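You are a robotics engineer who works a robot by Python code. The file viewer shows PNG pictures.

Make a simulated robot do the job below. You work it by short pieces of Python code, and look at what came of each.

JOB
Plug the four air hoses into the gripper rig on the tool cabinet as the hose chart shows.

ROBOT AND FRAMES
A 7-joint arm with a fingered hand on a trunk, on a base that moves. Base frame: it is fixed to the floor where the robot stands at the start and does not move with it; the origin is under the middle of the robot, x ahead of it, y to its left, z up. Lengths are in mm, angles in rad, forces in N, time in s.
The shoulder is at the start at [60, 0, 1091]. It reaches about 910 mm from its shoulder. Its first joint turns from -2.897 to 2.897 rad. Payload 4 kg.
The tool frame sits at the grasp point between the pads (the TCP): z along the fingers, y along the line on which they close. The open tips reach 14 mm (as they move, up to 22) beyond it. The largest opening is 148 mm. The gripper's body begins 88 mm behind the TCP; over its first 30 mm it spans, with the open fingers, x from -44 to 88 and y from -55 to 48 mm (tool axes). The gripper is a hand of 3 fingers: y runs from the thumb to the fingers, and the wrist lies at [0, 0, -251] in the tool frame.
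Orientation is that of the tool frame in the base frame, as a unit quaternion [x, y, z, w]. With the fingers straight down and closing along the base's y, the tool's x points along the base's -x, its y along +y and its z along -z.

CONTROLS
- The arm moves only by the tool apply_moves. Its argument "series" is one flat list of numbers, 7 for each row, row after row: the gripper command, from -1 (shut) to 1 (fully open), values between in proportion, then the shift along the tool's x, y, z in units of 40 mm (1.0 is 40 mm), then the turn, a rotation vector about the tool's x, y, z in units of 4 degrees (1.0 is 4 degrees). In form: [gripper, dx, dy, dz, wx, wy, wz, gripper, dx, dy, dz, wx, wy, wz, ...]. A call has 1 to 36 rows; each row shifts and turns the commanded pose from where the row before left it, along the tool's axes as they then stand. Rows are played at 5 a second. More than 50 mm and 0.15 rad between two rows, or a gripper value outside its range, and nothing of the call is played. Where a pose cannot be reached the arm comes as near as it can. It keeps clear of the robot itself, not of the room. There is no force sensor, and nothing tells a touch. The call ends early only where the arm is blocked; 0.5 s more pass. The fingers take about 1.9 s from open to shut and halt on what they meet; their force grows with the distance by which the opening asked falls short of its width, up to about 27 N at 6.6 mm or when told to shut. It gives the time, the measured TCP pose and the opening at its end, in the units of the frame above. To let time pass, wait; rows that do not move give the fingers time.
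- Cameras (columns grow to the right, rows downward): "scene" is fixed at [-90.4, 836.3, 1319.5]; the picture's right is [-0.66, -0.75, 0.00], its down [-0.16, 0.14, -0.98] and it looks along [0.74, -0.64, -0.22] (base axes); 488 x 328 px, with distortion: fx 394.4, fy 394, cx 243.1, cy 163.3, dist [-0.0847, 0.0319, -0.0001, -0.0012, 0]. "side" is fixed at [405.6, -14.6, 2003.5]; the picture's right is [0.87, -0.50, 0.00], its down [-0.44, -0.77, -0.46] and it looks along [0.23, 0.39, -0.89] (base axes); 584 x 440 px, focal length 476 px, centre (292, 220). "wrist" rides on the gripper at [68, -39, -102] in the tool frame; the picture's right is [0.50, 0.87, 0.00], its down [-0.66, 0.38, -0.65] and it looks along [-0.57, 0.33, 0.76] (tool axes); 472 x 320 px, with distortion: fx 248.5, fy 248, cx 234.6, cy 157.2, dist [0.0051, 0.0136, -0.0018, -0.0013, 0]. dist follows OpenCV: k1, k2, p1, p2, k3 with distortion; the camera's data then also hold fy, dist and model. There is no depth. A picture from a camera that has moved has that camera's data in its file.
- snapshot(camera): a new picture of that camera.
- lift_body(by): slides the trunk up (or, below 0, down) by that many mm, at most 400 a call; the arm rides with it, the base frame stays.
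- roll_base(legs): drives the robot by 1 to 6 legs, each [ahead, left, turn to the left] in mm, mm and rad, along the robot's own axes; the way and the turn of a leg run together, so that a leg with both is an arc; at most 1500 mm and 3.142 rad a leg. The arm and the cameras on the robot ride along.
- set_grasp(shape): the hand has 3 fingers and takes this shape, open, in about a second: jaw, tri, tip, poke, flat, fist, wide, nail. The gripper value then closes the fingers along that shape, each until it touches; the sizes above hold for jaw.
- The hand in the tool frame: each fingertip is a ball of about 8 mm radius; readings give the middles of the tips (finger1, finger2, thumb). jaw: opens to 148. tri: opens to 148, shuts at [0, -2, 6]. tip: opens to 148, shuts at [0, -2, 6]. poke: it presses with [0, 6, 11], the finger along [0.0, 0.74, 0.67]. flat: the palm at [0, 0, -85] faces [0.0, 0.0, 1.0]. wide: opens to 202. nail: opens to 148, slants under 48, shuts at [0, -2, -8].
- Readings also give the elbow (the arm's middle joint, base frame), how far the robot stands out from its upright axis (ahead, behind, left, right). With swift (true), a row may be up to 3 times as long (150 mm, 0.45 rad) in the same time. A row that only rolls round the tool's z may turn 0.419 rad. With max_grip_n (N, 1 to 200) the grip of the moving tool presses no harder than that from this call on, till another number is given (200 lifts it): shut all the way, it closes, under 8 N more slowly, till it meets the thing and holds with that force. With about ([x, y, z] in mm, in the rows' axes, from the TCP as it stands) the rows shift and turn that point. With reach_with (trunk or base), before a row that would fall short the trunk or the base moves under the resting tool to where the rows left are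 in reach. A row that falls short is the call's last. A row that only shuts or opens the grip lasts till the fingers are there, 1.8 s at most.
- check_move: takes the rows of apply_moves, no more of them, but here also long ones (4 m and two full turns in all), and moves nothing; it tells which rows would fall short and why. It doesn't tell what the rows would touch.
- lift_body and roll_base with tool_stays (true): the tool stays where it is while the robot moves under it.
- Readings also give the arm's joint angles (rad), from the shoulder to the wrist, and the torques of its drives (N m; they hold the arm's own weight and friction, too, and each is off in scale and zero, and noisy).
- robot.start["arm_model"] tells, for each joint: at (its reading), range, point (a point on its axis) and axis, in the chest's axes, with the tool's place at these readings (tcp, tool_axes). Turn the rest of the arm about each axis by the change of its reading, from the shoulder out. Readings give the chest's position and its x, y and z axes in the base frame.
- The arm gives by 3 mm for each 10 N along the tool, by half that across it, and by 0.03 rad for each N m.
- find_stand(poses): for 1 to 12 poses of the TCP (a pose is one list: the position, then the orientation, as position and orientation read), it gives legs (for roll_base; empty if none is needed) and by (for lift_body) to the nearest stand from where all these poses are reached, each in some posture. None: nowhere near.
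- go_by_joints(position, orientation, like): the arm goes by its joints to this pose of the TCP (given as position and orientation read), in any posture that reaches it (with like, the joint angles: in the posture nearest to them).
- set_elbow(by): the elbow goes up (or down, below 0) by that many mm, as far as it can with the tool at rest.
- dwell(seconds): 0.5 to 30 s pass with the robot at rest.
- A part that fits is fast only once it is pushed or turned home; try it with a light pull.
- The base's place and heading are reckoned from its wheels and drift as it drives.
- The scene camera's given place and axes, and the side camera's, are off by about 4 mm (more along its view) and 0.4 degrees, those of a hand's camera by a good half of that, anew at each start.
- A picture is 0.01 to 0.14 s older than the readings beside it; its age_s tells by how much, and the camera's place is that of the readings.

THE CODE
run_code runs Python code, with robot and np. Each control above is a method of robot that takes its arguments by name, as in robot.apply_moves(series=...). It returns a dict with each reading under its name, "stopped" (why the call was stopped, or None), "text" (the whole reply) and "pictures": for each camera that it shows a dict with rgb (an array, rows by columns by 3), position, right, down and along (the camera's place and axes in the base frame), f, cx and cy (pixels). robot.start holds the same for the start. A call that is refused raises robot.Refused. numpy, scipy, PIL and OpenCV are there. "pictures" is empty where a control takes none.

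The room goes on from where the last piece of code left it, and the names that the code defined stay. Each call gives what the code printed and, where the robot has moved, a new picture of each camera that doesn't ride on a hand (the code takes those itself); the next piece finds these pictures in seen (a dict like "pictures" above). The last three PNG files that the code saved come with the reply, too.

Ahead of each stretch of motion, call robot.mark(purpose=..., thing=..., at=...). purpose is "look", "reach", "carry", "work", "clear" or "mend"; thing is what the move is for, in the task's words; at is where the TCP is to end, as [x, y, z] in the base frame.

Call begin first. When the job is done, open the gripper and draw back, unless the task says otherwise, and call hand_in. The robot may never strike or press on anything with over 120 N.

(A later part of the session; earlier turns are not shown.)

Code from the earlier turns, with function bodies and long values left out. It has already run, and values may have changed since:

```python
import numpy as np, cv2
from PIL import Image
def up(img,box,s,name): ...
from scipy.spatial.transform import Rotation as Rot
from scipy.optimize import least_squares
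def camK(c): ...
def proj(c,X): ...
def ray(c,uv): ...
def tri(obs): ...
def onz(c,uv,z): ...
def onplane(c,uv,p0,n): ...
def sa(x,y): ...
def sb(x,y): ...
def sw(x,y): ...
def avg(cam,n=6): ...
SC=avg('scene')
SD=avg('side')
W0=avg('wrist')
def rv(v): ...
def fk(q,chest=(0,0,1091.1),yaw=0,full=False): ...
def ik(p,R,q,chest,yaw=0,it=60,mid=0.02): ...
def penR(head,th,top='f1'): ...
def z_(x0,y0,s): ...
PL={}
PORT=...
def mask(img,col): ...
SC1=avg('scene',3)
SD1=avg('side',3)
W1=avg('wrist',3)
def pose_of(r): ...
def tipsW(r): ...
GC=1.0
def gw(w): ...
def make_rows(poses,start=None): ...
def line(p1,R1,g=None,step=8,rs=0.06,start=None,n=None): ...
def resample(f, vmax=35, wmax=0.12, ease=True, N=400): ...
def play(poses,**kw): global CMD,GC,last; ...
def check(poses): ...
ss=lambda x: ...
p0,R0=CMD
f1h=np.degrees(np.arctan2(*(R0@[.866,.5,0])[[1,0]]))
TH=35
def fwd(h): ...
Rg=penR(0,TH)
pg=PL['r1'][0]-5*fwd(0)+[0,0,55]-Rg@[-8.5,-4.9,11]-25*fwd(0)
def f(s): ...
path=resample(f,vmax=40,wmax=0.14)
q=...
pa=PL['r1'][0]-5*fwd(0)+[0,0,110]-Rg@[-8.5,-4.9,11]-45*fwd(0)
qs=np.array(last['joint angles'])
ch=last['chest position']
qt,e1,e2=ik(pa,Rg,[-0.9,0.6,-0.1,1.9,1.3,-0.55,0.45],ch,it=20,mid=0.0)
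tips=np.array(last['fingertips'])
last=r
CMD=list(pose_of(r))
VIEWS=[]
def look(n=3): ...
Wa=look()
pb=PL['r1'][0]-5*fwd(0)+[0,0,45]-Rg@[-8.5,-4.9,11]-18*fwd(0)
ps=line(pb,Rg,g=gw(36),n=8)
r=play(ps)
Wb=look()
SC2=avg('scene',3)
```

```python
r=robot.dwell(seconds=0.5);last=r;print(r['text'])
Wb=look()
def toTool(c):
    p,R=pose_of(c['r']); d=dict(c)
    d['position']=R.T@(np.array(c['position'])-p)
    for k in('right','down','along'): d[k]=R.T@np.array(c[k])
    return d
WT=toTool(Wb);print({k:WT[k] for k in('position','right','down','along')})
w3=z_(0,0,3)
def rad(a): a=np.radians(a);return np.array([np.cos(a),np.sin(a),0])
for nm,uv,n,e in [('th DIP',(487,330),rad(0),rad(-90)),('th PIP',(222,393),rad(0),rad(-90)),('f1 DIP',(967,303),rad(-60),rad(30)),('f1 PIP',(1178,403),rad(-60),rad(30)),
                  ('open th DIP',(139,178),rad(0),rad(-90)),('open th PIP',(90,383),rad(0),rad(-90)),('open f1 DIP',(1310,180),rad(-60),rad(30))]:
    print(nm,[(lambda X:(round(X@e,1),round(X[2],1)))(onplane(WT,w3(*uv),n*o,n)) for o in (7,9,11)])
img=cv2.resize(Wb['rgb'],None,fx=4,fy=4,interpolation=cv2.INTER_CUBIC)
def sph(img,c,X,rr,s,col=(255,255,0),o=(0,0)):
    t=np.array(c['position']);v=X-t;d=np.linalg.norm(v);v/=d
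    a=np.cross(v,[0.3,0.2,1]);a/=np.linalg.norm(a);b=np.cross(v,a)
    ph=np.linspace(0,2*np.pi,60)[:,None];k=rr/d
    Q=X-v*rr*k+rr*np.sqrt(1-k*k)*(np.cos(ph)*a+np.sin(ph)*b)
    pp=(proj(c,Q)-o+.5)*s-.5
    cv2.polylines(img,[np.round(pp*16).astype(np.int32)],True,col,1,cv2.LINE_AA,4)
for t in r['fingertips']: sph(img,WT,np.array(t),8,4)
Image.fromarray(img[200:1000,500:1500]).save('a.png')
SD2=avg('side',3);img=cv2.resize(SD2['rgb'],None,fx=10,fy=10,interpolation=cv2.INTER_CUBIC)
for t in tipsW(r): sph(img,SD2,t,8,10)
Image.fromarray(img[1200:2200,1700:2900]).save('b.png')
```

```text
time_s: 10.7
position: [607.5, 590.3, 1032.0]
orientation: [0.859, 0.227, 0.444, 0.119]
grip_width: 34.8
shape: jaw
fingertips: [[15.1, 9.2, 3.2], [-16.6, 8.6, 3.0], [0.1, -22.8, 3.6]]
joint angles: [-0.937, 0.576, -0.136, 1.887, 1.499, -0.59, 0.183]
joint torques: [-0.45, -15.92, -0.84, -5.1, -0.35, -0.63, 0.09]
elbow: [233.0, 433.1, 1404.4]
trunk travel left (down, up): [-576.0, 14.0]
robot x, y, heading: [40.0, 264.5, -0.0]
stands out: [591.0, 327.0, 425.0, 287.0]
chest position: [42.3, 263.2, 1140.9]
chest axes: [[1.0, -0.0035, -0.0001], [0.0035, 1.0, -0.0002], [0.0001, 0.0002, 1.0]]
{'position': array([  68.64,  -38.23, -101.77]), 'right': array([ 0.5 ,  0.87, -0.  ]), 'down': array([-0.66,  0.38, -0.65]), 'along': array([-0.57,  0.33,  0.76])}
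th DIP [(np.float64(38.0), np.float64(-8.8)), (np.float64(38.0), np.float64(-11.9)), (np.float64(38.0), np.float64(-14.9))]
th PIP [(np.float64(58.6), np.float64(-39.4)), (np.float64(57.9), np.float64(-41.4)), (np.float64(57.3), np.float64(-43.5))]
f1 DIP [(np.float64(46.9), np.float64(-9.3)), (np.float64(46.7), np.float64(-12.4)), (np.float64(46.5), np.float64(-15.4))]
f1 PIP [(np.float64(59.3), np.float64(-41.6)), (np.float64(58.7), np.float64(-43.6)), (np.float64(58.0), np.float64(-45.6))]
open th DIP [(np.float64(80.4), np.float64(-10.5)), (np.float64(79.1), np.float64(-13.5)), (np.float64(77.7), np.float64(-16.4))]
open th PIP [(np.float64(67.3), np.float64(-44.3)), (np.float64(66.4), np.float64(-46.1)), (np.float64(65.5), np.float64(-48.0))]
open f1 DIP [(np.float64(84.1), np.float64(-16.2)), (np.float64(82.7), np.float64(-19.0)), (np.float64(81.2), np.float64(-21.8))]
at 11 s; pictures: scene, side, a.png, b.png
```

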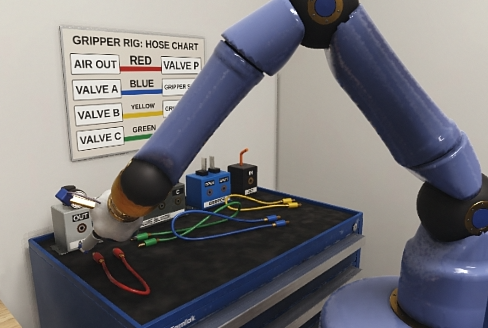

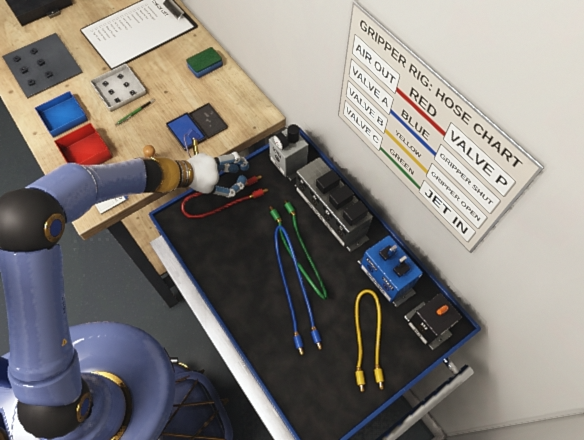

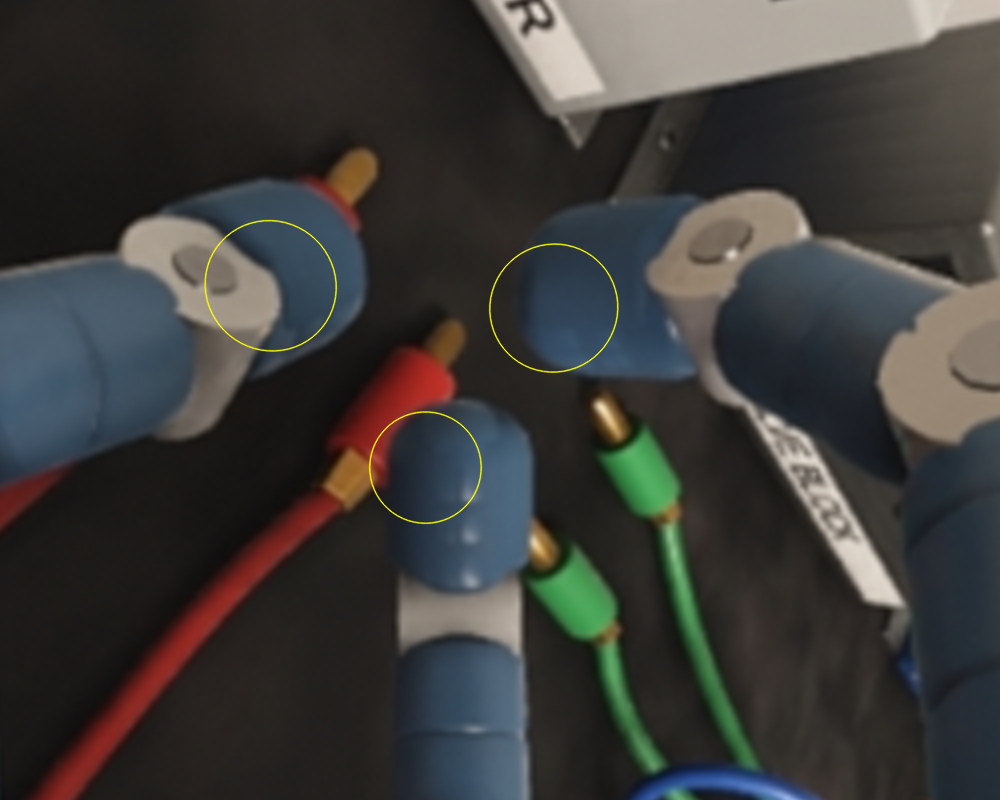

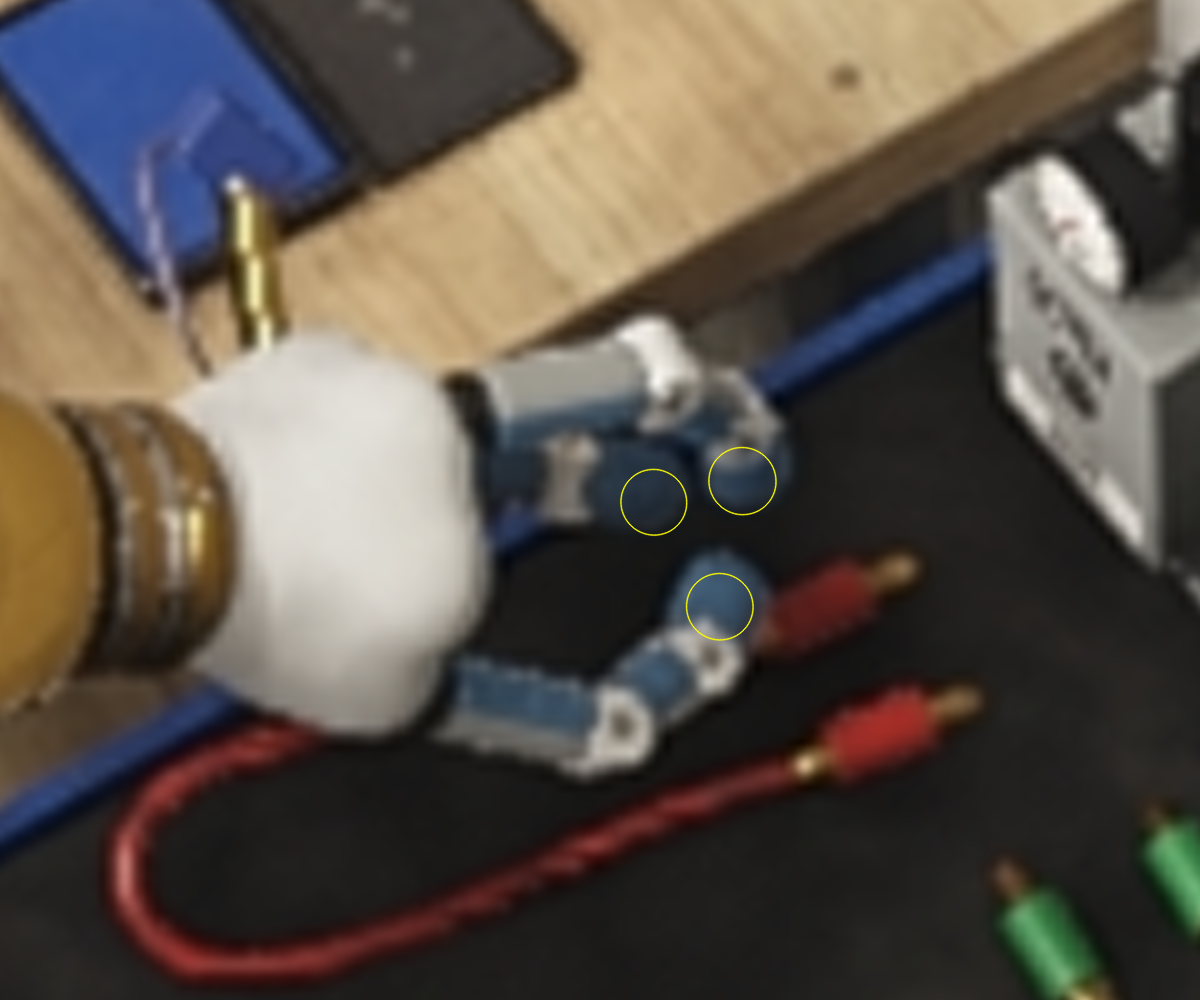

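```python
from scipy.optimize import minimize
HU=5.57
def rectify(c,X0,half=18,res=0.25,hu=None):
    hu=HU if hu is None else hu
    e1=-fwd(hu+90);e2=np.array([0,0,-1.])
    s=np.arange(-half,half+1e-6,res);a,b=np.meshgrid(s,s)
    X=np.array(X0)+a[...,None]*e1+b[...,None]*e2
    p=proj(c,X.reshape(-1,3)).reshape(len(s),len(s),2).astype(np.float32)
    return cv2.remap(c['rgb'].astype(np.float32),p[...,0],p[...,1],cv2.INTER_CUBIC),s,e1,e2
def findport(c,X0,search=8):
    im,s,e1,e2=rectify(c,X0,24,0.25)
    rr=np.linspace(0.5,13,26);ph=np.linspace(0,2*np.pi,36,endpoint=False)
    dx=rr[:,None]*np.cos(ph);dy=rr[:,None]*np.sin(ph)
    def score(o):
        v=cv2.remap(im,((o[0]+dx+24)*4).astype(np.float32),((o[1]+dy+24)*4).astype(np.float32),cv2.INTER_LINEAR)
        m=v.mean(1)
        return -((m-m.mean(0))**2).sum()/(((v-v.mean((0,1)))**2).sum()/36)
    g=np.arange(-search,search+.1,0.75)
    o=min(((a,b) for a in g for b in g),key=score)
    o=minimize(score,o,method='Nelder-Mead',options=dict(xatol=.02,fatol=1e-6,initial_simplex=np.array(o)+np.array([[0,0],[.5,0],[0,.5]]))).x
    X=np.array(X0)+o[0]*e1+o[1]*e2
    return proj(c,X)[0],X,-score(o)
W1['r']={'position':[349.2,186.7,1299.6],'orientation':[0.003,1.0,-0.001,0.001]}
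W0['r']=robot.start
tiles=[];OBS=[]
for nm,c in [('SC',SC),('SD',SD),('W0',W0),('W1',W1),('Wa',Wa),('Wb',Wb)]:
    row=[]
    for k,X in PORT.items():
        uv,Xf,sc=findport(c,X)
        im=rectify(c,Xf,18,0.25)[0].clip(0,255).astype(np.uint8).copy()
        cv2.drawMarker(im,(72,72),(255,255,0),0,8);cv2.putText(im,'%s %s %.2f'%(nm,k,sc),(2,12),0,0.4,(255,255,0))
        row.append(im);OBS.append((nm,k,uv,sc))
    tiles.append(np.hstack(row))
Image.fromarray(np.vstack(tiles)).save('a.png')
```

```text
at 11 s; pictures: a.png
```

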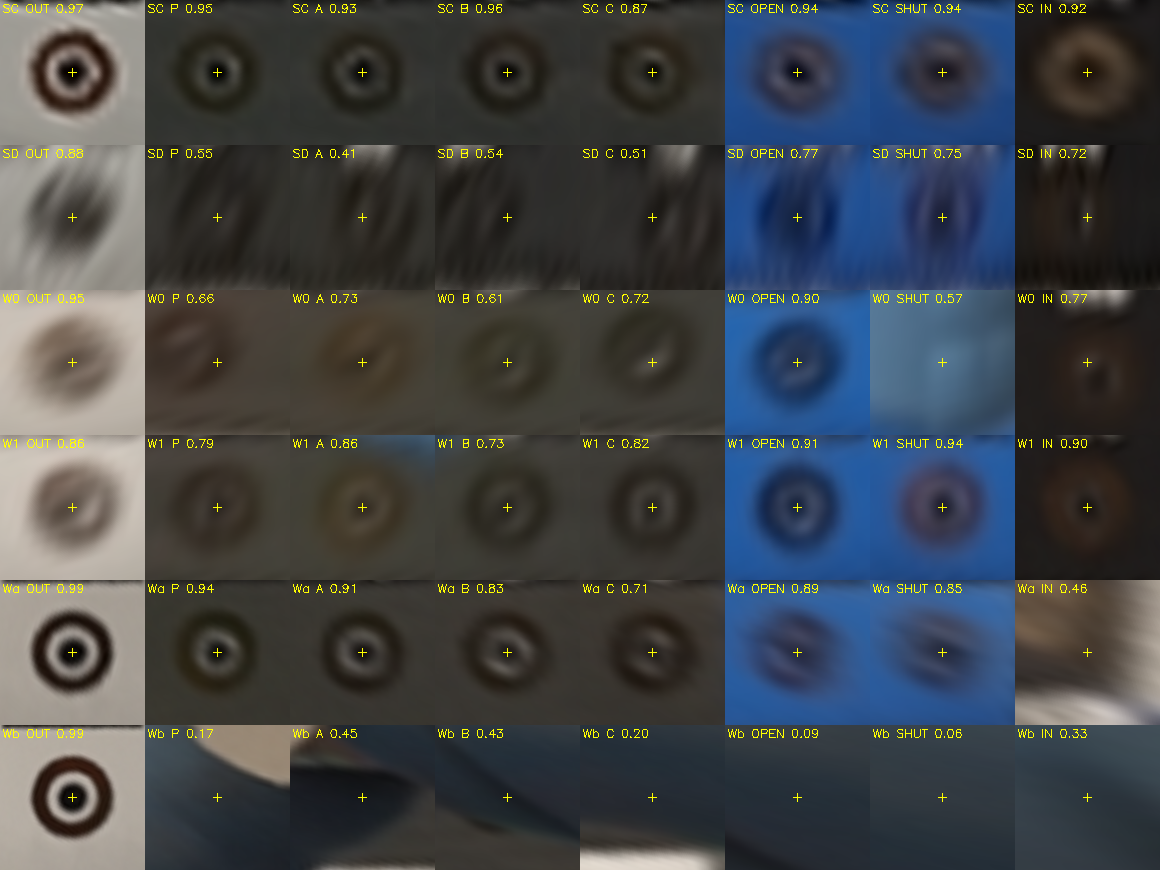

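```python
from scipy import ndimage as ni
def cmask(img,col):
    r,g,b=[img[...,i].astype(float) for i in range(3)]
    return {'b':b-r,'g':g-np.maximum(r,b),'y':(r+g)/2-b,'r':r-g*1.6+5}[col]
def sleeve_centroid(c,X,col,S=6):
    uv=proj(c,X)[0]; d=np.dot(np.array(X)-c['position'],c['along']); sc=c['f']/d
    h=int(26*sc)+3;x0=int(uv[0])-h;y0=int(uv[1])-h
    H,Wd=c['rgb'].shape[:2]
    if x0<0 or y0<0 or x0+2*h>Wd or y0+2*h>H: return None,None
    im=cv2.resize(c['rgb'][y0:y0+2*h,x0:x0+2*h],None,fx=S,fy=S,interpolation=cv2.INTER_CUBIC)
    m=cmask(im,col); mm=ni.gaussian_filter(m,3*sc*S)
    yy,xx=np.indices(m.shape);near=np.hypot(xx-h*S,yy-h*S)<10*sc*S
    pk=np.unravel_index(np.argmax(np.where(near,mm,-999)),m.shape)
    b=m>0.42*mm[pk]
    k=int(11*sc*S)|1
    b=cv2.morphologyEx(b.astype(np.uint8),cv2.MORPH_OPEN,cv2.getStructuringElement(cv2.MORPH_ELLIPSE,(k,k)))
    lab,n=ni.label(b)
    if lab[pk]==0: return None,None
    b=lab==lab[pk];cy,cx=ni.center_of_mass(b)
    vis=im.copy();cs,_=cv2.findContours(b.astype(np.uint8),0,1);cv2.drawContours(vis,cs,-1,(255,255,255),1)
    return np.array([x0+(cx+.5)/S-.5,y0+(cy+.5)/S-.5]),cv2.resize(vis,(145,145))
CAMS=dict(SC=SC,SD=SD,W0=W0,W1=W1,Wa=Wa,Wb=Wb)
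tiles=[];OBS2=[]
for nm,c in CAMS.items():
    row=[]
    for k,(X,h) in PL.items():
        uv,vis=sleeve_centroid(c,X,k[0])
        if uv is None: vis=np.zeros((145,145,3),np.uint8)
        else: OBS2.append((nm,k,uv))
        cv2.putText(vis,nm+' '+k,(2,12),0,0.4,(255,255,0));row.append(vis)
    tiles.append(np.hstack(row))
Image.fromarray(np.vstack(tiles)).save('a.png')
```

```text
at 11 s; pictures: a.png
```

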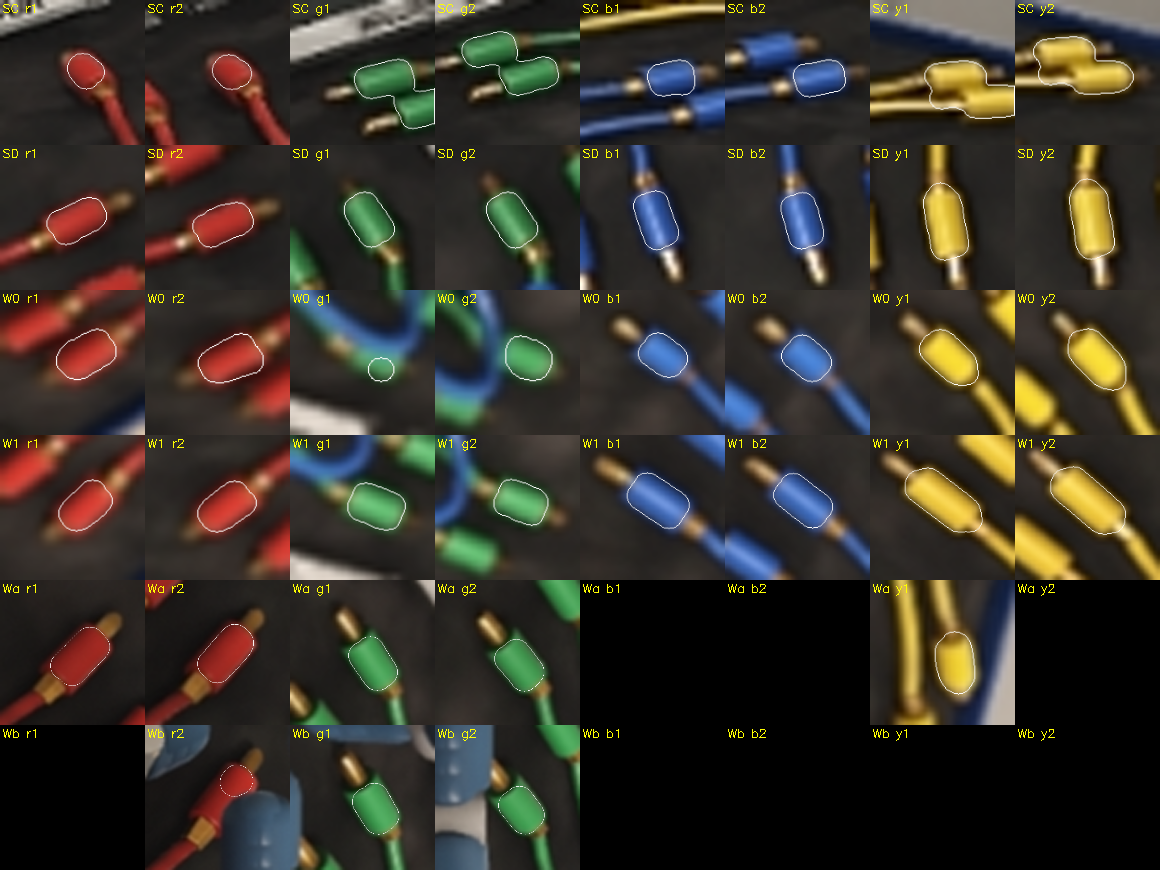

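```python
GOOD=[(n,k,uv,0.25 if sc>0.9 else 0.45) for n,k,uv,sc in OBS if sc>0.8 or (n=='W1' ) or (n=='SD' and k in('OPEN','SHUT'))]
bad={('SC','g1'),('SC','g2'),('SC','y1'),('SC','y2'),('W0','g1'),('W0','g2'),('Wa','y1'),('Wb','r2'),('Wb','g2'),('W1','y1'),('W1','y2'),('W1','g2')}
GOOD+=[(n,k,uv,0.7 if n in('Wa','Wb') else 0.4) for n,k,uv in OBS2 if (n,k) not in bad]
def adj(c,d):
    K,ds,R,t=camK(c); o=dict(c)
    Rn=rv(np.radians(d[3:6]))@R
    o['position']=t+R.T@d[:3]; o['right'],o['down'],o['along']=Rn
    return o
def drift(c,d,ctr):
    o=dict(c);Rz=rv([0,0,np.radians(d[2])])
    o['position']=Rz@(np.array(c['position'])-ctr)+ctr+[d[0],d[1],0]
    for k in('right','down','along'): o[k]=Rz@np.array(c[k])
    return o
names=list(PORT)+list(PL)
X00=np.array([PORT[k] for k in PORT]+[PL[k][0] for k in PL],float)
EXTRA=[]  # (cam name, X known, uv, sigma)
def build(x):
    cs={}
    for n,c in CAMS.items():
        if n=='SC': cs[n]=adj(c,x[0:6])
        elif n=='SD': cs[n]=adj(c,x[6:12])
        else: cs[n]=adj(c,x[12:18])
    cs['W0']=drift(cs['W0'],x[18:21],np.array([0,0,0]));cs['W1']=drift(cs['W1'],x[21:24],np.array([0,260,0]))
    return cs,dict(zip(names,X00+x[24:].reshape(-1,3)))
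def res(x):
    cs,Xs=build(x);r=[]
    for n,k,uv,s in GOOD: r+=list((proj(cs[n],Xs[k])[0]-uv)/s)
    r+=list(x[0:6]/[5,5,7,.45,.45,.45])+list(x[6:12]/[5,5,7,.45,.45,.45])+list(x[12:18]/[2.5,2.5,3,.25,.25,.25])
    r+=list(x[18:21]/[4,4,.3])+list(x[21:24]/[1.5,1.5,.15])
    zs=np.array([Xs[k][2] for k in PORT]);r+=list((zs-zs.mean())/0.15)
    zs=np.array([Xs[k][2] for k in PL]);r+=list((zs-zs.mean())/0.3)
    Q=np.array([Xs[k] for k in PORT]);pf=np.polyfit(Q[:,1],Q[:,0],1);r+=list((Q[:,0]-np.polyval(pf,Q[:,1]))/0.2)
    return np.array(r)
sol=least_squares(res,np.zeros(24+X00.size),loss='soft_l1')
x=sol.x;cov=np.linalg.inv(sol.jac.T@sol.jac);sd=np.sqrt(np.diag(cov))
print(x[:24].reshape(-1,6),'\n',sd[:24].reshape(-1,6),sol.cost,len(sol.fun))
cs,Xs=build(x)
for i,k in enumerate(names): print(k,Xs[k],sd[24+3*i:27+3*i])
Q=np.array([Xs[k] for k in PORT]);pf=np.polyfit(Q[:,1],Q[:,0],1);print(np.degrees(np.arctan(-pf[0])))
print([(n,k,(proj(cs[n],Xs[k])[0]-uv).round(1).tolist()) for n,k,uv,s in GOOD if np.abs(proj(cs[n],Xs[k])[0]-uv).max()>0.5])
DS,DD,DW=x[0:6],x[6:12],x[12:18]
WTc=adj(WT,DW)
img=cv2.resize(Wb['rgb'],None,fx=4,fy=4,interpolation=cv2.INTER_CUBIC)
for t in last['fingertips']: sph(img,WTc,np.array(t),8,4)
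Image.fromarray(img[200:1000,500:1500]).save('a.png')
```

```text
[[-2.59 -3.71  1.91  0.04  0.    0.18]
 [-1.33 -0.4   0.87  0.08  0.14  0.13]
 [-2.31  4.43  1.37 -0.04 -0.29 -0.07]
 [ 1.33  2.94  0.01  0.25 -0.4   0.04]] 
 [[3.74 4.07 3.67 0.19 0.21 0.18]
 [4.41 4.17 3.8  0.21 0.23 0.21]
 [2.04 2.22 2.8  0.17 0.11 0.14]
 [1.66 2.13 0.14 1.36 1.49 0.12]] 15.816880664889043 160
OUT [ 705.73  591.82 1016.51] [2.23 1.48 3.2 ]
P [ 716.47  488.52 1016.43] [2.09 1.34 3.21]
A [ 721.68  439.61 1016.46] [2.04 1.31 3.21]
B [ 726.85  390.39 1016.47] [2.   1.32 3.21]
C [ 732.04  340.92 1016.47] [1.97 1.49 3.21]
OPEN [ 743.24  234.58 1016.46] [1.94 1.35 3.21]
SHUT [ 748.75  181.66 1016.44] [1.96 1.44 3.21]
IN [ 760.42   70.45 1016.46] [2.05 1.64 3.21]
r1 [630.31 588.96 978.74] [2.1  1.45 3.31]
r2 [626.73 549.41 978.69] [2.05 1.39 3.31]
g1 [672.28 474.52 978.84] [2.07 1.39 3.3 ]
g2 [633.15 474.85 978.83] [2.04 1.52 3.31]
b1 [566.97 172.61 978.74] [1.78 1.35 3.31]
b2 [528.61 182.03 978.76] [1.73 1.33 3.3 ]
y1 [639.06  39.7  978.75] [2.09 1.78 3.31]
y2 [602.82  55.08 978.78] [2.   1.73 3.31]
5.99386489234462
[('Wa', 'OUT', [0.1, -0.8]), ('Wb', 'OUT', [-0.1, 0.5])]
at 11 s; pictures: a.png
```

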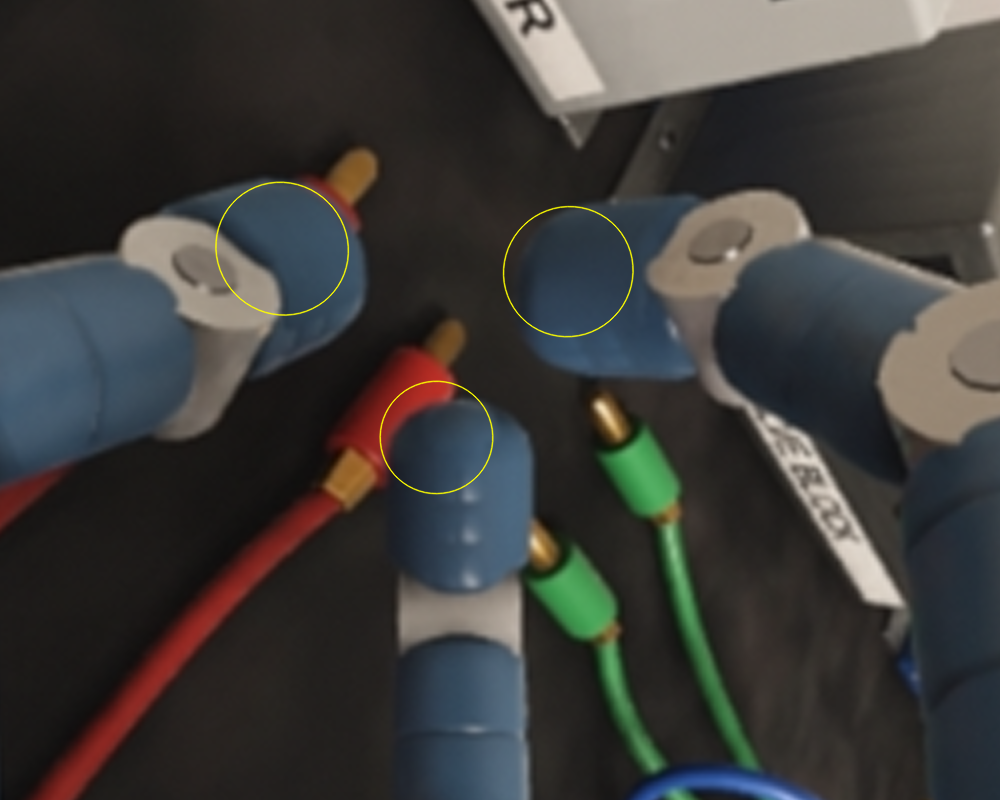

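```python
for c in (W0,W1,Wa,VIEWS[1],Wb): print(toTool(c)['position'])
def crop_grid(c,box,s,marks=()):
    x0,y0,x1,y1=box
    im=cv2.resize(c['rgb'][y0:y1,x0:x1],None,fx=s,fy=s,interpolation=cv2.INTER_CUBIC)
    im=(np.clip(im/255.,0,1)**0.75*255).astype(np.uint8)
    for X,rr in marks: sph(im,c,np.array(X),rr,s,o=(x0,y0))
    return im
tp=np.array(robot.start['fingertips'])
r1_={'position':[349.2,186.7,1299.6],'orientation':[0.003,1.0,-0.001,0.001],'fingertips':tp}
m=[(X,10.4) for X in tipsW(r1_)]
a=crop_grid(adj(SC1,DS),(290,65,390,105),12,m)
m2=[(X,10.4) for X in tipsW(last)]
b=crop_grid(adj(SD2,DD),(215,145,275,200),12,m2)
b2=crop_grid(adj(SD1,DD),(195,290,235,345),12,m)
Image.fromarray(np.vstack([a,np.hstack([b,b2])])).save('a.png')
NOM=dict(WT);NOM['position']=np.array([68,-39.26,-102.])
c=adj(NOM,np.array([-2.8,2,0,0,-.1,0]));c['rgb']=W1['rgb']
Image.fromarray(crop_grid(c,(0,0,472,280),3,[(X,10.4) for X in tp])).save('b.png')
c['rgb']=Wb['rgb']
Image.fromarray(crop_grid(c,(120,60,370,230),5,[(X,10.4) for X in last['fingertips']])).save('c.png')
```

```text
[  67.8   -40.2  -101.18]
[  68.75  -41.42 -102.86]
[  66.61  -38.56 -102.1 ]
[  68.64  -38.23 -101.77]
[  68.64  -38.23 -101.77]
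at 11 s; pictures: a.png, b.png, c.png
```

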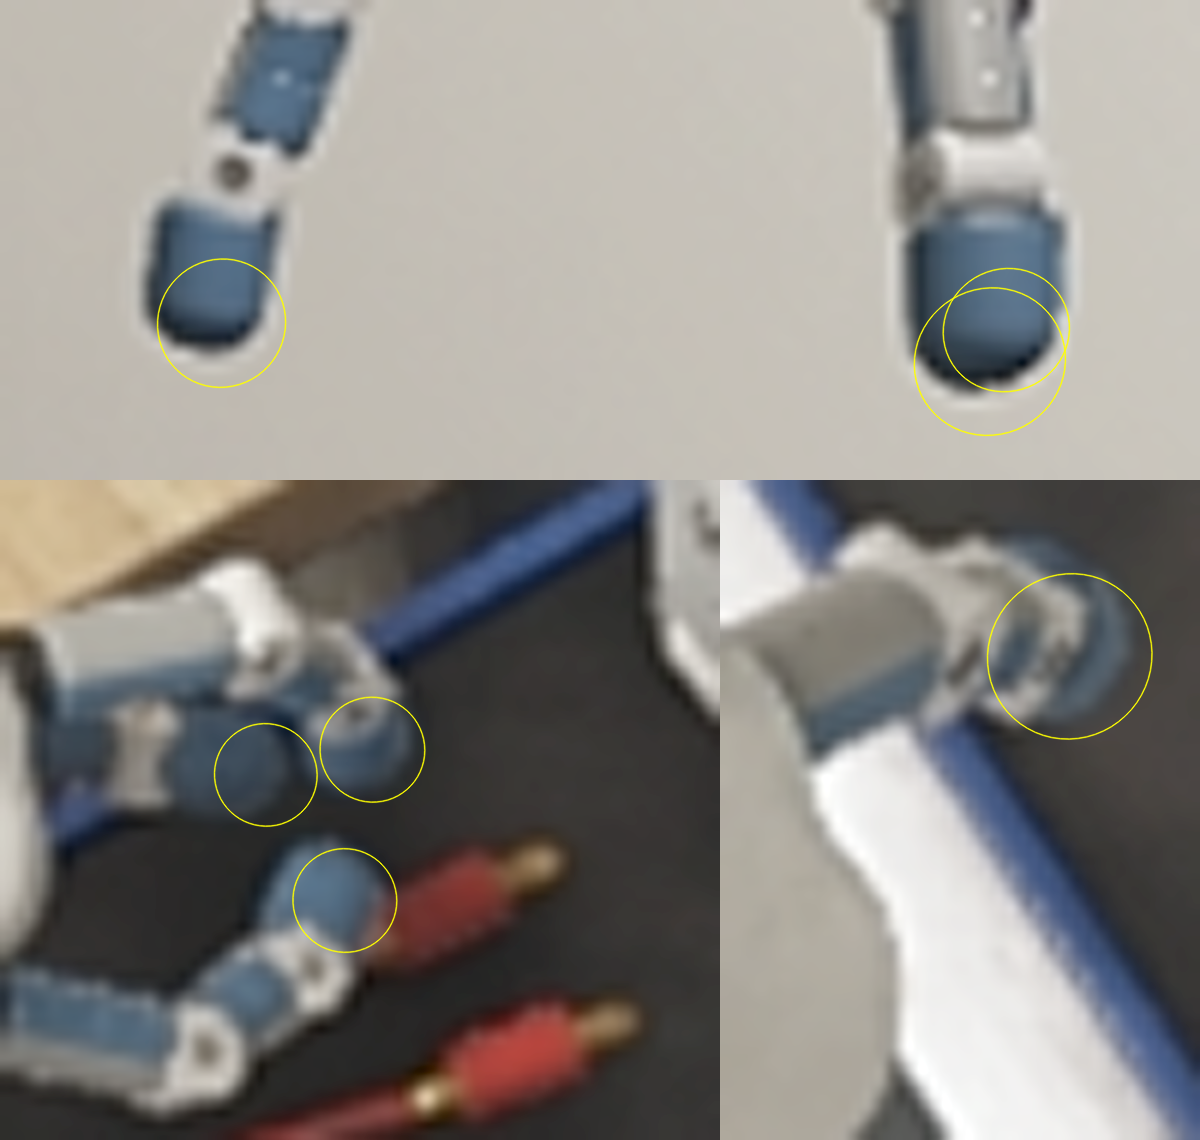

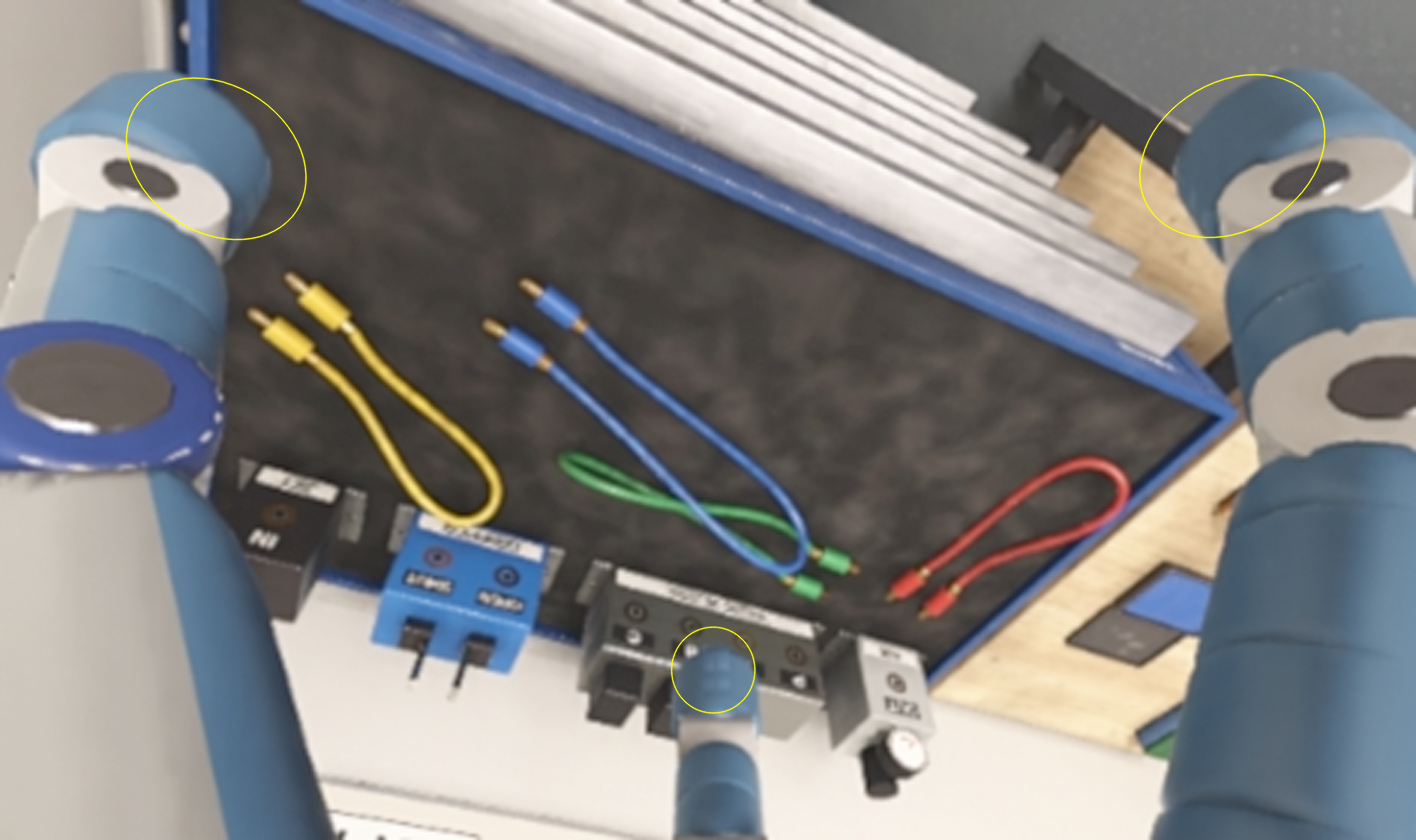

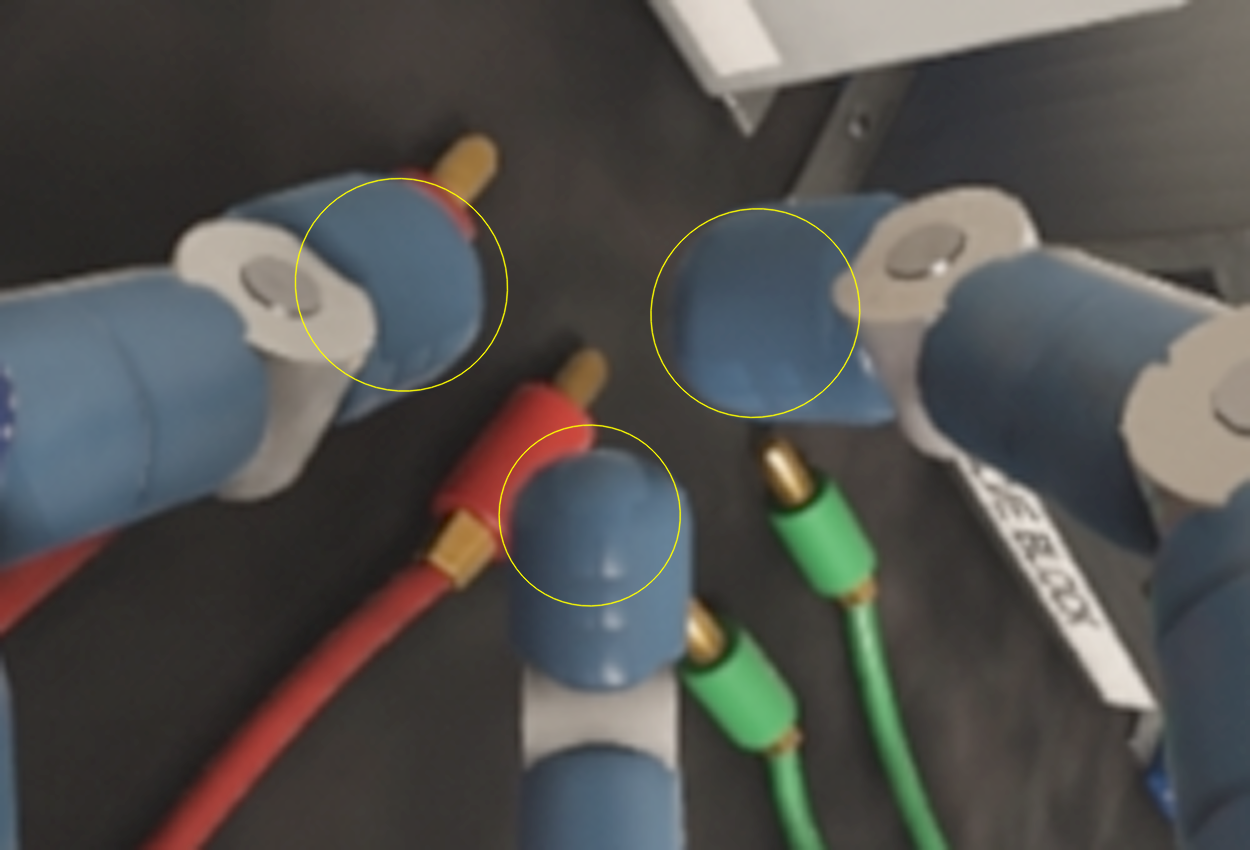

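```python
def wcam(c,cmd=None):
    # nominal camera on the mean of the TCP reading and the camera's own reading
    p,R=pose_of(c['r']);K,d,Rc,t=camK(c)
    Rn=np.array([[0.5,0.866025,0],[-0.6553,0.3783,-0.6538],[-0.5662,0.3269,0.7567]]);U,_,Vt=np.linalg.svd(Rn);Rn=U@Vt
    R2=Rc.T@Rn; p2=t-R2@CP
    Rm=R@rv(Rot.from_matrix(R.T@R2).as_rotvec()/2);pm=(p+p2)/2
    o=dict(c);o['position']=pm+Rm@CP;o['right'],o['down'],o['along']=Rn@Rm.T;o['tcp']=(pm,Rm)
    o['dis']=(p2-p,np.degrees(Rot.from_matrix(R2@R.T).as_rotvec()))
    return o
CP=np.array([68,-39.26,-102.])
for n in('W0','W1','Wa','Wb'):
    CAMS[n]=wcam(dict(W0=W0,W1=W1,Wa=Wa,Wb=Wb)[n]);print(n,CAMS[n]['dis'])
t1=tipsW(r1_);t2=tipsW(last)
sc_=adj(SC,DS);sd_=adj(SD,DD)
EXTRA=[('SC',t1[1],proj(sc_,t1[1])[0]+[-1.5,-1.8],0.6),('SC',t1[0],proj(sc_,t1[0])[0]+[-0.8,-2.2],0.6),
('SD',t2[1],proj(sd_,t2[1])[0]+[-1.6,-1.8],0.7),('SD',t2[2],proj(sd_,t2[2])[0]+[-1.3,-0.9],0.7),('SD',t2[0],proj(sd_,t2[0])[0]+[-1.2,-0.2],0.7),('SD',t1[1],proj(sd_,t1[1])[0]+[-1.5,-2.1],1.0)]
def solve():
    WN=[n for n in CAMS if n[0]=='W'];nw=len(WN)
    names=list(XI);X00=np.array([XI[k] for k in names],float)
    def build(x):
        cs={'SC':adj(CAMS['SC'],x[0:6]),'SD':adj(CAMS['SD'],x[6:12])}
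        for i,n in enumerate(WN): cs[n]=adj(CAMS[n],x[12:18]+x[24+6*i:30+6*i])
        cs['W0']=drift(cs['W0'],x[18:21],np.array([0,0,0]));cs['W1']=drift(cs['W1'],x[21:24],np.array([0,260,0]))
        return cs,dict(zip(names,X00+x[24+6*nw:].reshape(-1,3)))
    def res(x):
        cs,Xs=build(x);r=[]
        for n in cs:
            L=[(Xs[k],uv,s) for m,k,uv,s in GOOD if m==n]+[(X,uv,s) for m,X,uv,s in EXTRA if m==n]
            if L: r+=list(((proj(cs[n],[l[0] for l in L])-np.array([l[1] for l in L]))/np.array([l[2] for l in L])[:,None]).ravel())
        r+=list(x[0:6]/[5,5,7,.45,.45,.45])+list(x[6:12]/[5,5,7,.45,.45,.45])+list((x[12:18]-[-2.9,2,0,0,-.1,0])/[.4,.8,2,.25,.25,.25])
        r+=list(x[18:21]/[4,4,.3])+list(x[21:24]/[1.5,1.5,.15])
        r+=list((x[24:24+6*nw].reshape(-1,6)/[.5,.5,.5,.1,.1,.1]).ravel())
        zs=np.array([Xs[k][2] for k in PORT]);r+=list((zs-zs.mean())/0.15)
        zs=np.array([Xs[k][2] for k in PL]);r+=list((zs-zs.mean())/0.3)
        Q=np.array([Xs[k] for k in PORT]);pf=np.polyfit(Q[:,1],Q[:,0],1);r+=list((Q[:,0]-np.polyval(pf,Q[:,1]))/0.2)
        return np.array(r)
    sol=least_squares(res,np.zeros(24+6*nw+X00.size),loss='soft_l1')
    x=sol.x;sd=np.sqrt(np.diag(np.linalg.inv(sol.jac.T@sol.jac)))
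    print(x[:24+6*nw].reshape(-1,6),'\nsd',sd[12:18],sol.cost,len(sol.fun))
    cs,Xs=build(x)
    for i,k in enumerate(names): print(k,Xs[k],sd[24+6*nw+3*i:27+6*nw+3*i])
    Q=np.array([Xs[k] for k in PORT]);pf=np.polyfit(Q[:,1],Q[:,0],1);print('HU',np.degrees(np.arctan(-pf[0])))
    print([(n,k,(proj(cs[n],Xs[k])[0]-uv).round(1).tolist()) for n,k,uv,s in GOOD if np.abs(proj(cs[n],Xs[k])[0]-uv).max()>0.6])
    return x,cs,Xs
XI=dict(Xs)
x,cs,Xs=solve()
DS,DD,DW=x[0:6],x[6:12],x[12:18]
def plugdraw(img,c,C,a,s,o=(0,0),col=(255,255,0),Rs=9,Ls=27):
    a=np.array(a,float);a/=np.linalg.norm(a);u=np.cross(a,[0,0,1.]);u/=np.linalg.norm(u);v=np.cross(a,u)
    ph=np.linspace(0,2*np.pi,40)[:,None];ring=np.cos(ph)*u+np.sin(ph)*v
    for parts in ([(-Ls/2,Rs),(Ls/2,Rs)],[(Ls/2,4),(Ls/2+12,4),(Ls/2+14,3.46),(Ls/2+15.5,1.9),(Ls/2+16,.1)],[(-Ls/2,5.5),(-Ls/2-9,5.5)]):
        Q=np.vstack([C+a*t+ring*rr for t,rr in parts]);pp=(proj(c,Q)-o+.5)*s-.5
        cv2.polylines(img,[cv2.convexHull(np.round(pp*16).astype(np.int32))],True,col,1,cv2.LINE_AA,4)
im=crop_grid(cs['Wa'],(140,65,270,195),10)
for k in('r1','r2','g1','g2'): plugdraw(im,cs['Wa'],Xs[k],fwd(PL[k][1]),10,(140,65))
Image.fromarray(im).save('a.png')
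```

```text
W0 (array([ 0.29, -1.19, -0.86]), array([-0.16, -0.06,  0.02]))
W1 (array([-1.06, -1.7 ,  0.83]), array([0.1 , 0.08, 0.23]))
Wa (array([-0.43, -1.2 , -0.63]), array([-0.02,  0.01,  0.12]))
Wb (array([ 0.97, -0.48,  0.78]), array([ 0.02, -0.07,  0.05]))
[[-1.52  0.72 -0.86 -0.02  0.04  0.05]
 [-0.73  2.29 -1.04  0.03 -0.    0.12]
 [-2.93  2.23  3.13  0.03 -0.1  -0.01]
 [ 0.03 -0.01 -0.04 -0.75 -0.49  0.02]
 [-0.    0.   -0.    0.01  0.   -0.  ]
 [-0.01 -0.05 -0.08 -0.02 -0.02  0.01]
 [ 0.01  0.01 -0.02 -0.    0.01 -0.01]
 [-0.04  0.13  0.22  0.01  0.01  0.  ]] 
sd [0.39 0.77 1.46 0.11 0.11 0.15] 13.189460792085894 196
OUT [ 709.69  591.88 1011.79] [1.14 0.87 1.11]
P [ 720.42  487.85 1011.76] [1.06 0.89 1.12]
A [ 725.57  438.47 1011.79] [1.04 0.94 1.12]
B [ 730.68  388.92 1011.79] [1.04 1.01 1.13]
C [ 735.81  339.26 1011.79] [1.06 1.25 1.13]
OPEN [ 746.89  232.23 1011.79] [1.15 1.07 1.13]
SHUT [ 752.35  178.96 1011.76] [1.25 1.18 1.13]
IN [ 763.97   66.91 1011.79] [1.49 1.44 1.13]
r1 [633.83 589.21 973.37] [1.01 0.93 1.15]
r2 [630.11 549.19 973.36] [0.99 0.93 1.15]
g1 [675.52 473.25 973.54] [1.05 1.03 1.16]
g2 [636.32 473.89 973.51] [1.09 1.21 1.16]
b1 [569.33 170.25 973.41] [1.12 1.12 1.15]
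b2 [530.67 179.82 973.43] [1.07 1.1  1.15]
y1 [641.83  36.27 973.42] [1.55 1.51 1.16]
y2 [605.32  51.81 973.44] [1.46 1.46 1.16]
HU 5.90271039419406
[('SD', 'g1', [-0.2, 0.6]), ('Wb', 'g1', [-0.0, -0.7])]
at 11 s; pictures: a.png
```

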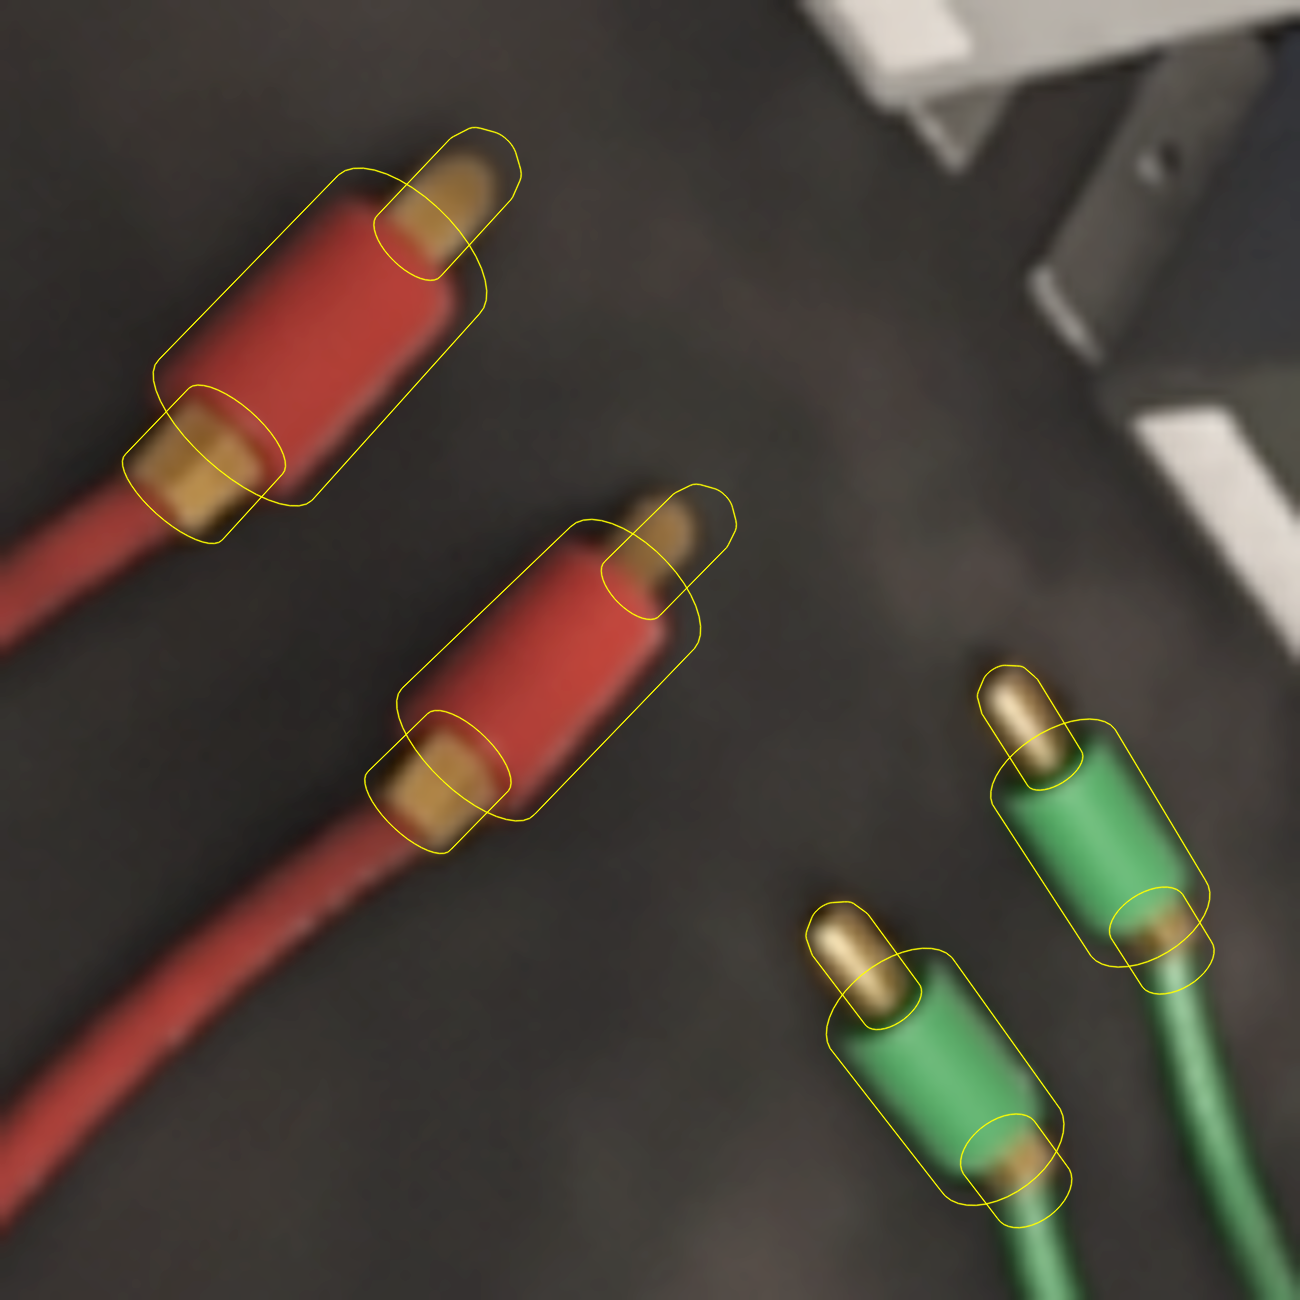

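```python
HU=5.9
PORT={k:Xs[k].copy() for k in PORT}; PL={k:(Xs[k].copy(),PL[k][1]) for k in PL}
Rn=np.array([[0.5,0.866025,0],[-0.6553,0.3783,-0.6538],[-0.5662,0.3269,0.7567]]);U,_,Vt=np.linalg.svd(Rn);Rn=U@Vt
NOM=dict(WT);NOM['position']=CP;NOM['right'],NOM['down'],NOM['along']=Rn
WTc=adj(NOM,DW);print(WTc['position'])
c5=z_(120,60,5)
for nm,uv,n,e in [('th DIP',c5(280,287),rad(0),rad(-90)),('th PIP',w3(222,393),rad(0),rad(-90)),('f1 DIP',c5(925,250),rad(-60),rad(30)),('f1 PIP',w3(1178,403),rad(-60),rad(30)),
                  ('open th DIP',w3(139,178),rad(0),rad(-90)),('open th PIP',w3(90,383),rad(0),rad(-90)),('open f1 DIP',w3(1310,180),rad(-60),rad(30))]:
    print(nm,[(lambda X:(float(round(X@e,1)),float(round(X[2],1))))(onplane(WTc,uv,n*o,n)) for o in (8,10,12)])
sc_=adj(SC,DS);sd_=adj(SD,DD)
# finger2 in scene (open, W1 pose) and side (now)
def tool_cam(c,r):
    d=dict(c);d['r']=r;return toTool(d)
c=tool_cam(sc_,r1_);s8=z_(290,0,8)
for nm,uv in [('base',(338,328)),('PIP',(205,498)),('DIP',(155,635))]:
    X=onplane(c,s8(*uv),rad(60)*(9 if nm!='base' else 0),rad(60));print('f2 open',nm,round(X@rad(150),1),round(X[2],1))
c=tool_cam(sd_,last);s10=z_(170,120,10)
for nm,uv in [('PIP',(622,722)),('DIP',(710,658))]:
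    X=onplane(c,s10(*uv),rad(60)*9,rad(60));print('f2 now',nm,round(X@rad(150),1),round(X[2],1))
print('red hose')
for uv in [(370,300),(320,318),(260,325),(200,332),(155,350),(130,385),(145,420),(185,428),(240,408),(300,378),(350,357),(395,347)]:
    print(onz(sd_,sb(*uv),969.5).round())
print('rim')
print(tri([(sc_,(28.8,239.0)),(sd_,sb(585,58))]))
print(tri([(sc_,(362.5,212.3)),(cs['W1'],w3(195,-60))]))
print(tri([(sc_,(141.5,327.5)),(sd_,(149.7,213.3)),(cs['W1'],w3(1237,413))]))
im=crop_grid(cs['Wb'],(0,0,236,200),6)
for zz,col in((975,(255,255,0)),(980,(255,0,0))):
    Q=np.array([onz(sd_,sb(*uv),zz) for uv in [(20,404),(460,150)]]);print(Q)
    pp=(proj(cs['Wb'],Q[0]+np.linspace(0.4,1.2,20)[:,None]*(Q[1]-Q[0]))+.5)*6-.5
    cv2.polylines(im,[pp.astype(np.int32)],False,col,1)
Image.fromarray(im).save('a.png')
```

```text
[  63.3   -39.93 -101.09]
th DIP [(34.0, -18.6), (34.2, -21.6), (34.4, -24.6)]
th PIP [(58.0, -45.3), (57.4, -47.3), (56.7, -49.3)]
f1 DIP [(34.0, -13.0), (34.0, -16.0), (34.0, -19.0)]
f1 PIP [(53.1, -43.3), (52.5, -45.3), (51.9, -47.3)]
open th DIP [(77.5, -19.4), (76.2, -22.4), (74.8, -25.3)]
open th PIP [(65.9, -49.6), (64.9, -51.5), (64.0, -53.3)]
open f1 DIP [(77.0, -18.9), (75.5, -21.7), (74.1, -24.6)]
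f2 open base 37.6 -87.6
f2 open PIP 66.5 -47.8
f2 open DIP 77.6 -15.4
f2 now PIP 49.7 -41.7
f2 now DIP 35.8 -12.5
red hose
[608. 591. 970.]
[574. 595. 970.]
[539. 609. 970.]
[504. 623. 970.]
[474. 625. 970.]
[451. 610. 970.]
[449. 583. 970.]
[468. 566. 970.]
[503. 562. 970.]
[544. 562. 970.]
[578. 560. 970.]
[605. 553. 970.]
rim
(array([815.82, 678.81, 976.75]), [[-2.0, -1.1], [0.1, 1.8]])
(array([439.9 , -37.38, 972.02]), [[-0.2, -0.0], [-0.2, -0.5]])
(array([371.41, 628.51, 972.91]), [[-0.4, -0.2], [-0.8, 0.3], [-1.0, 0.3]])
[[386.74 627.86 975.  ]
 [710.27 660.7  975.  ]]
[[386.82 624.73 980.  ]
 [708.78 657.41 980.  ]]
at 11 s; pictures: a.png
```

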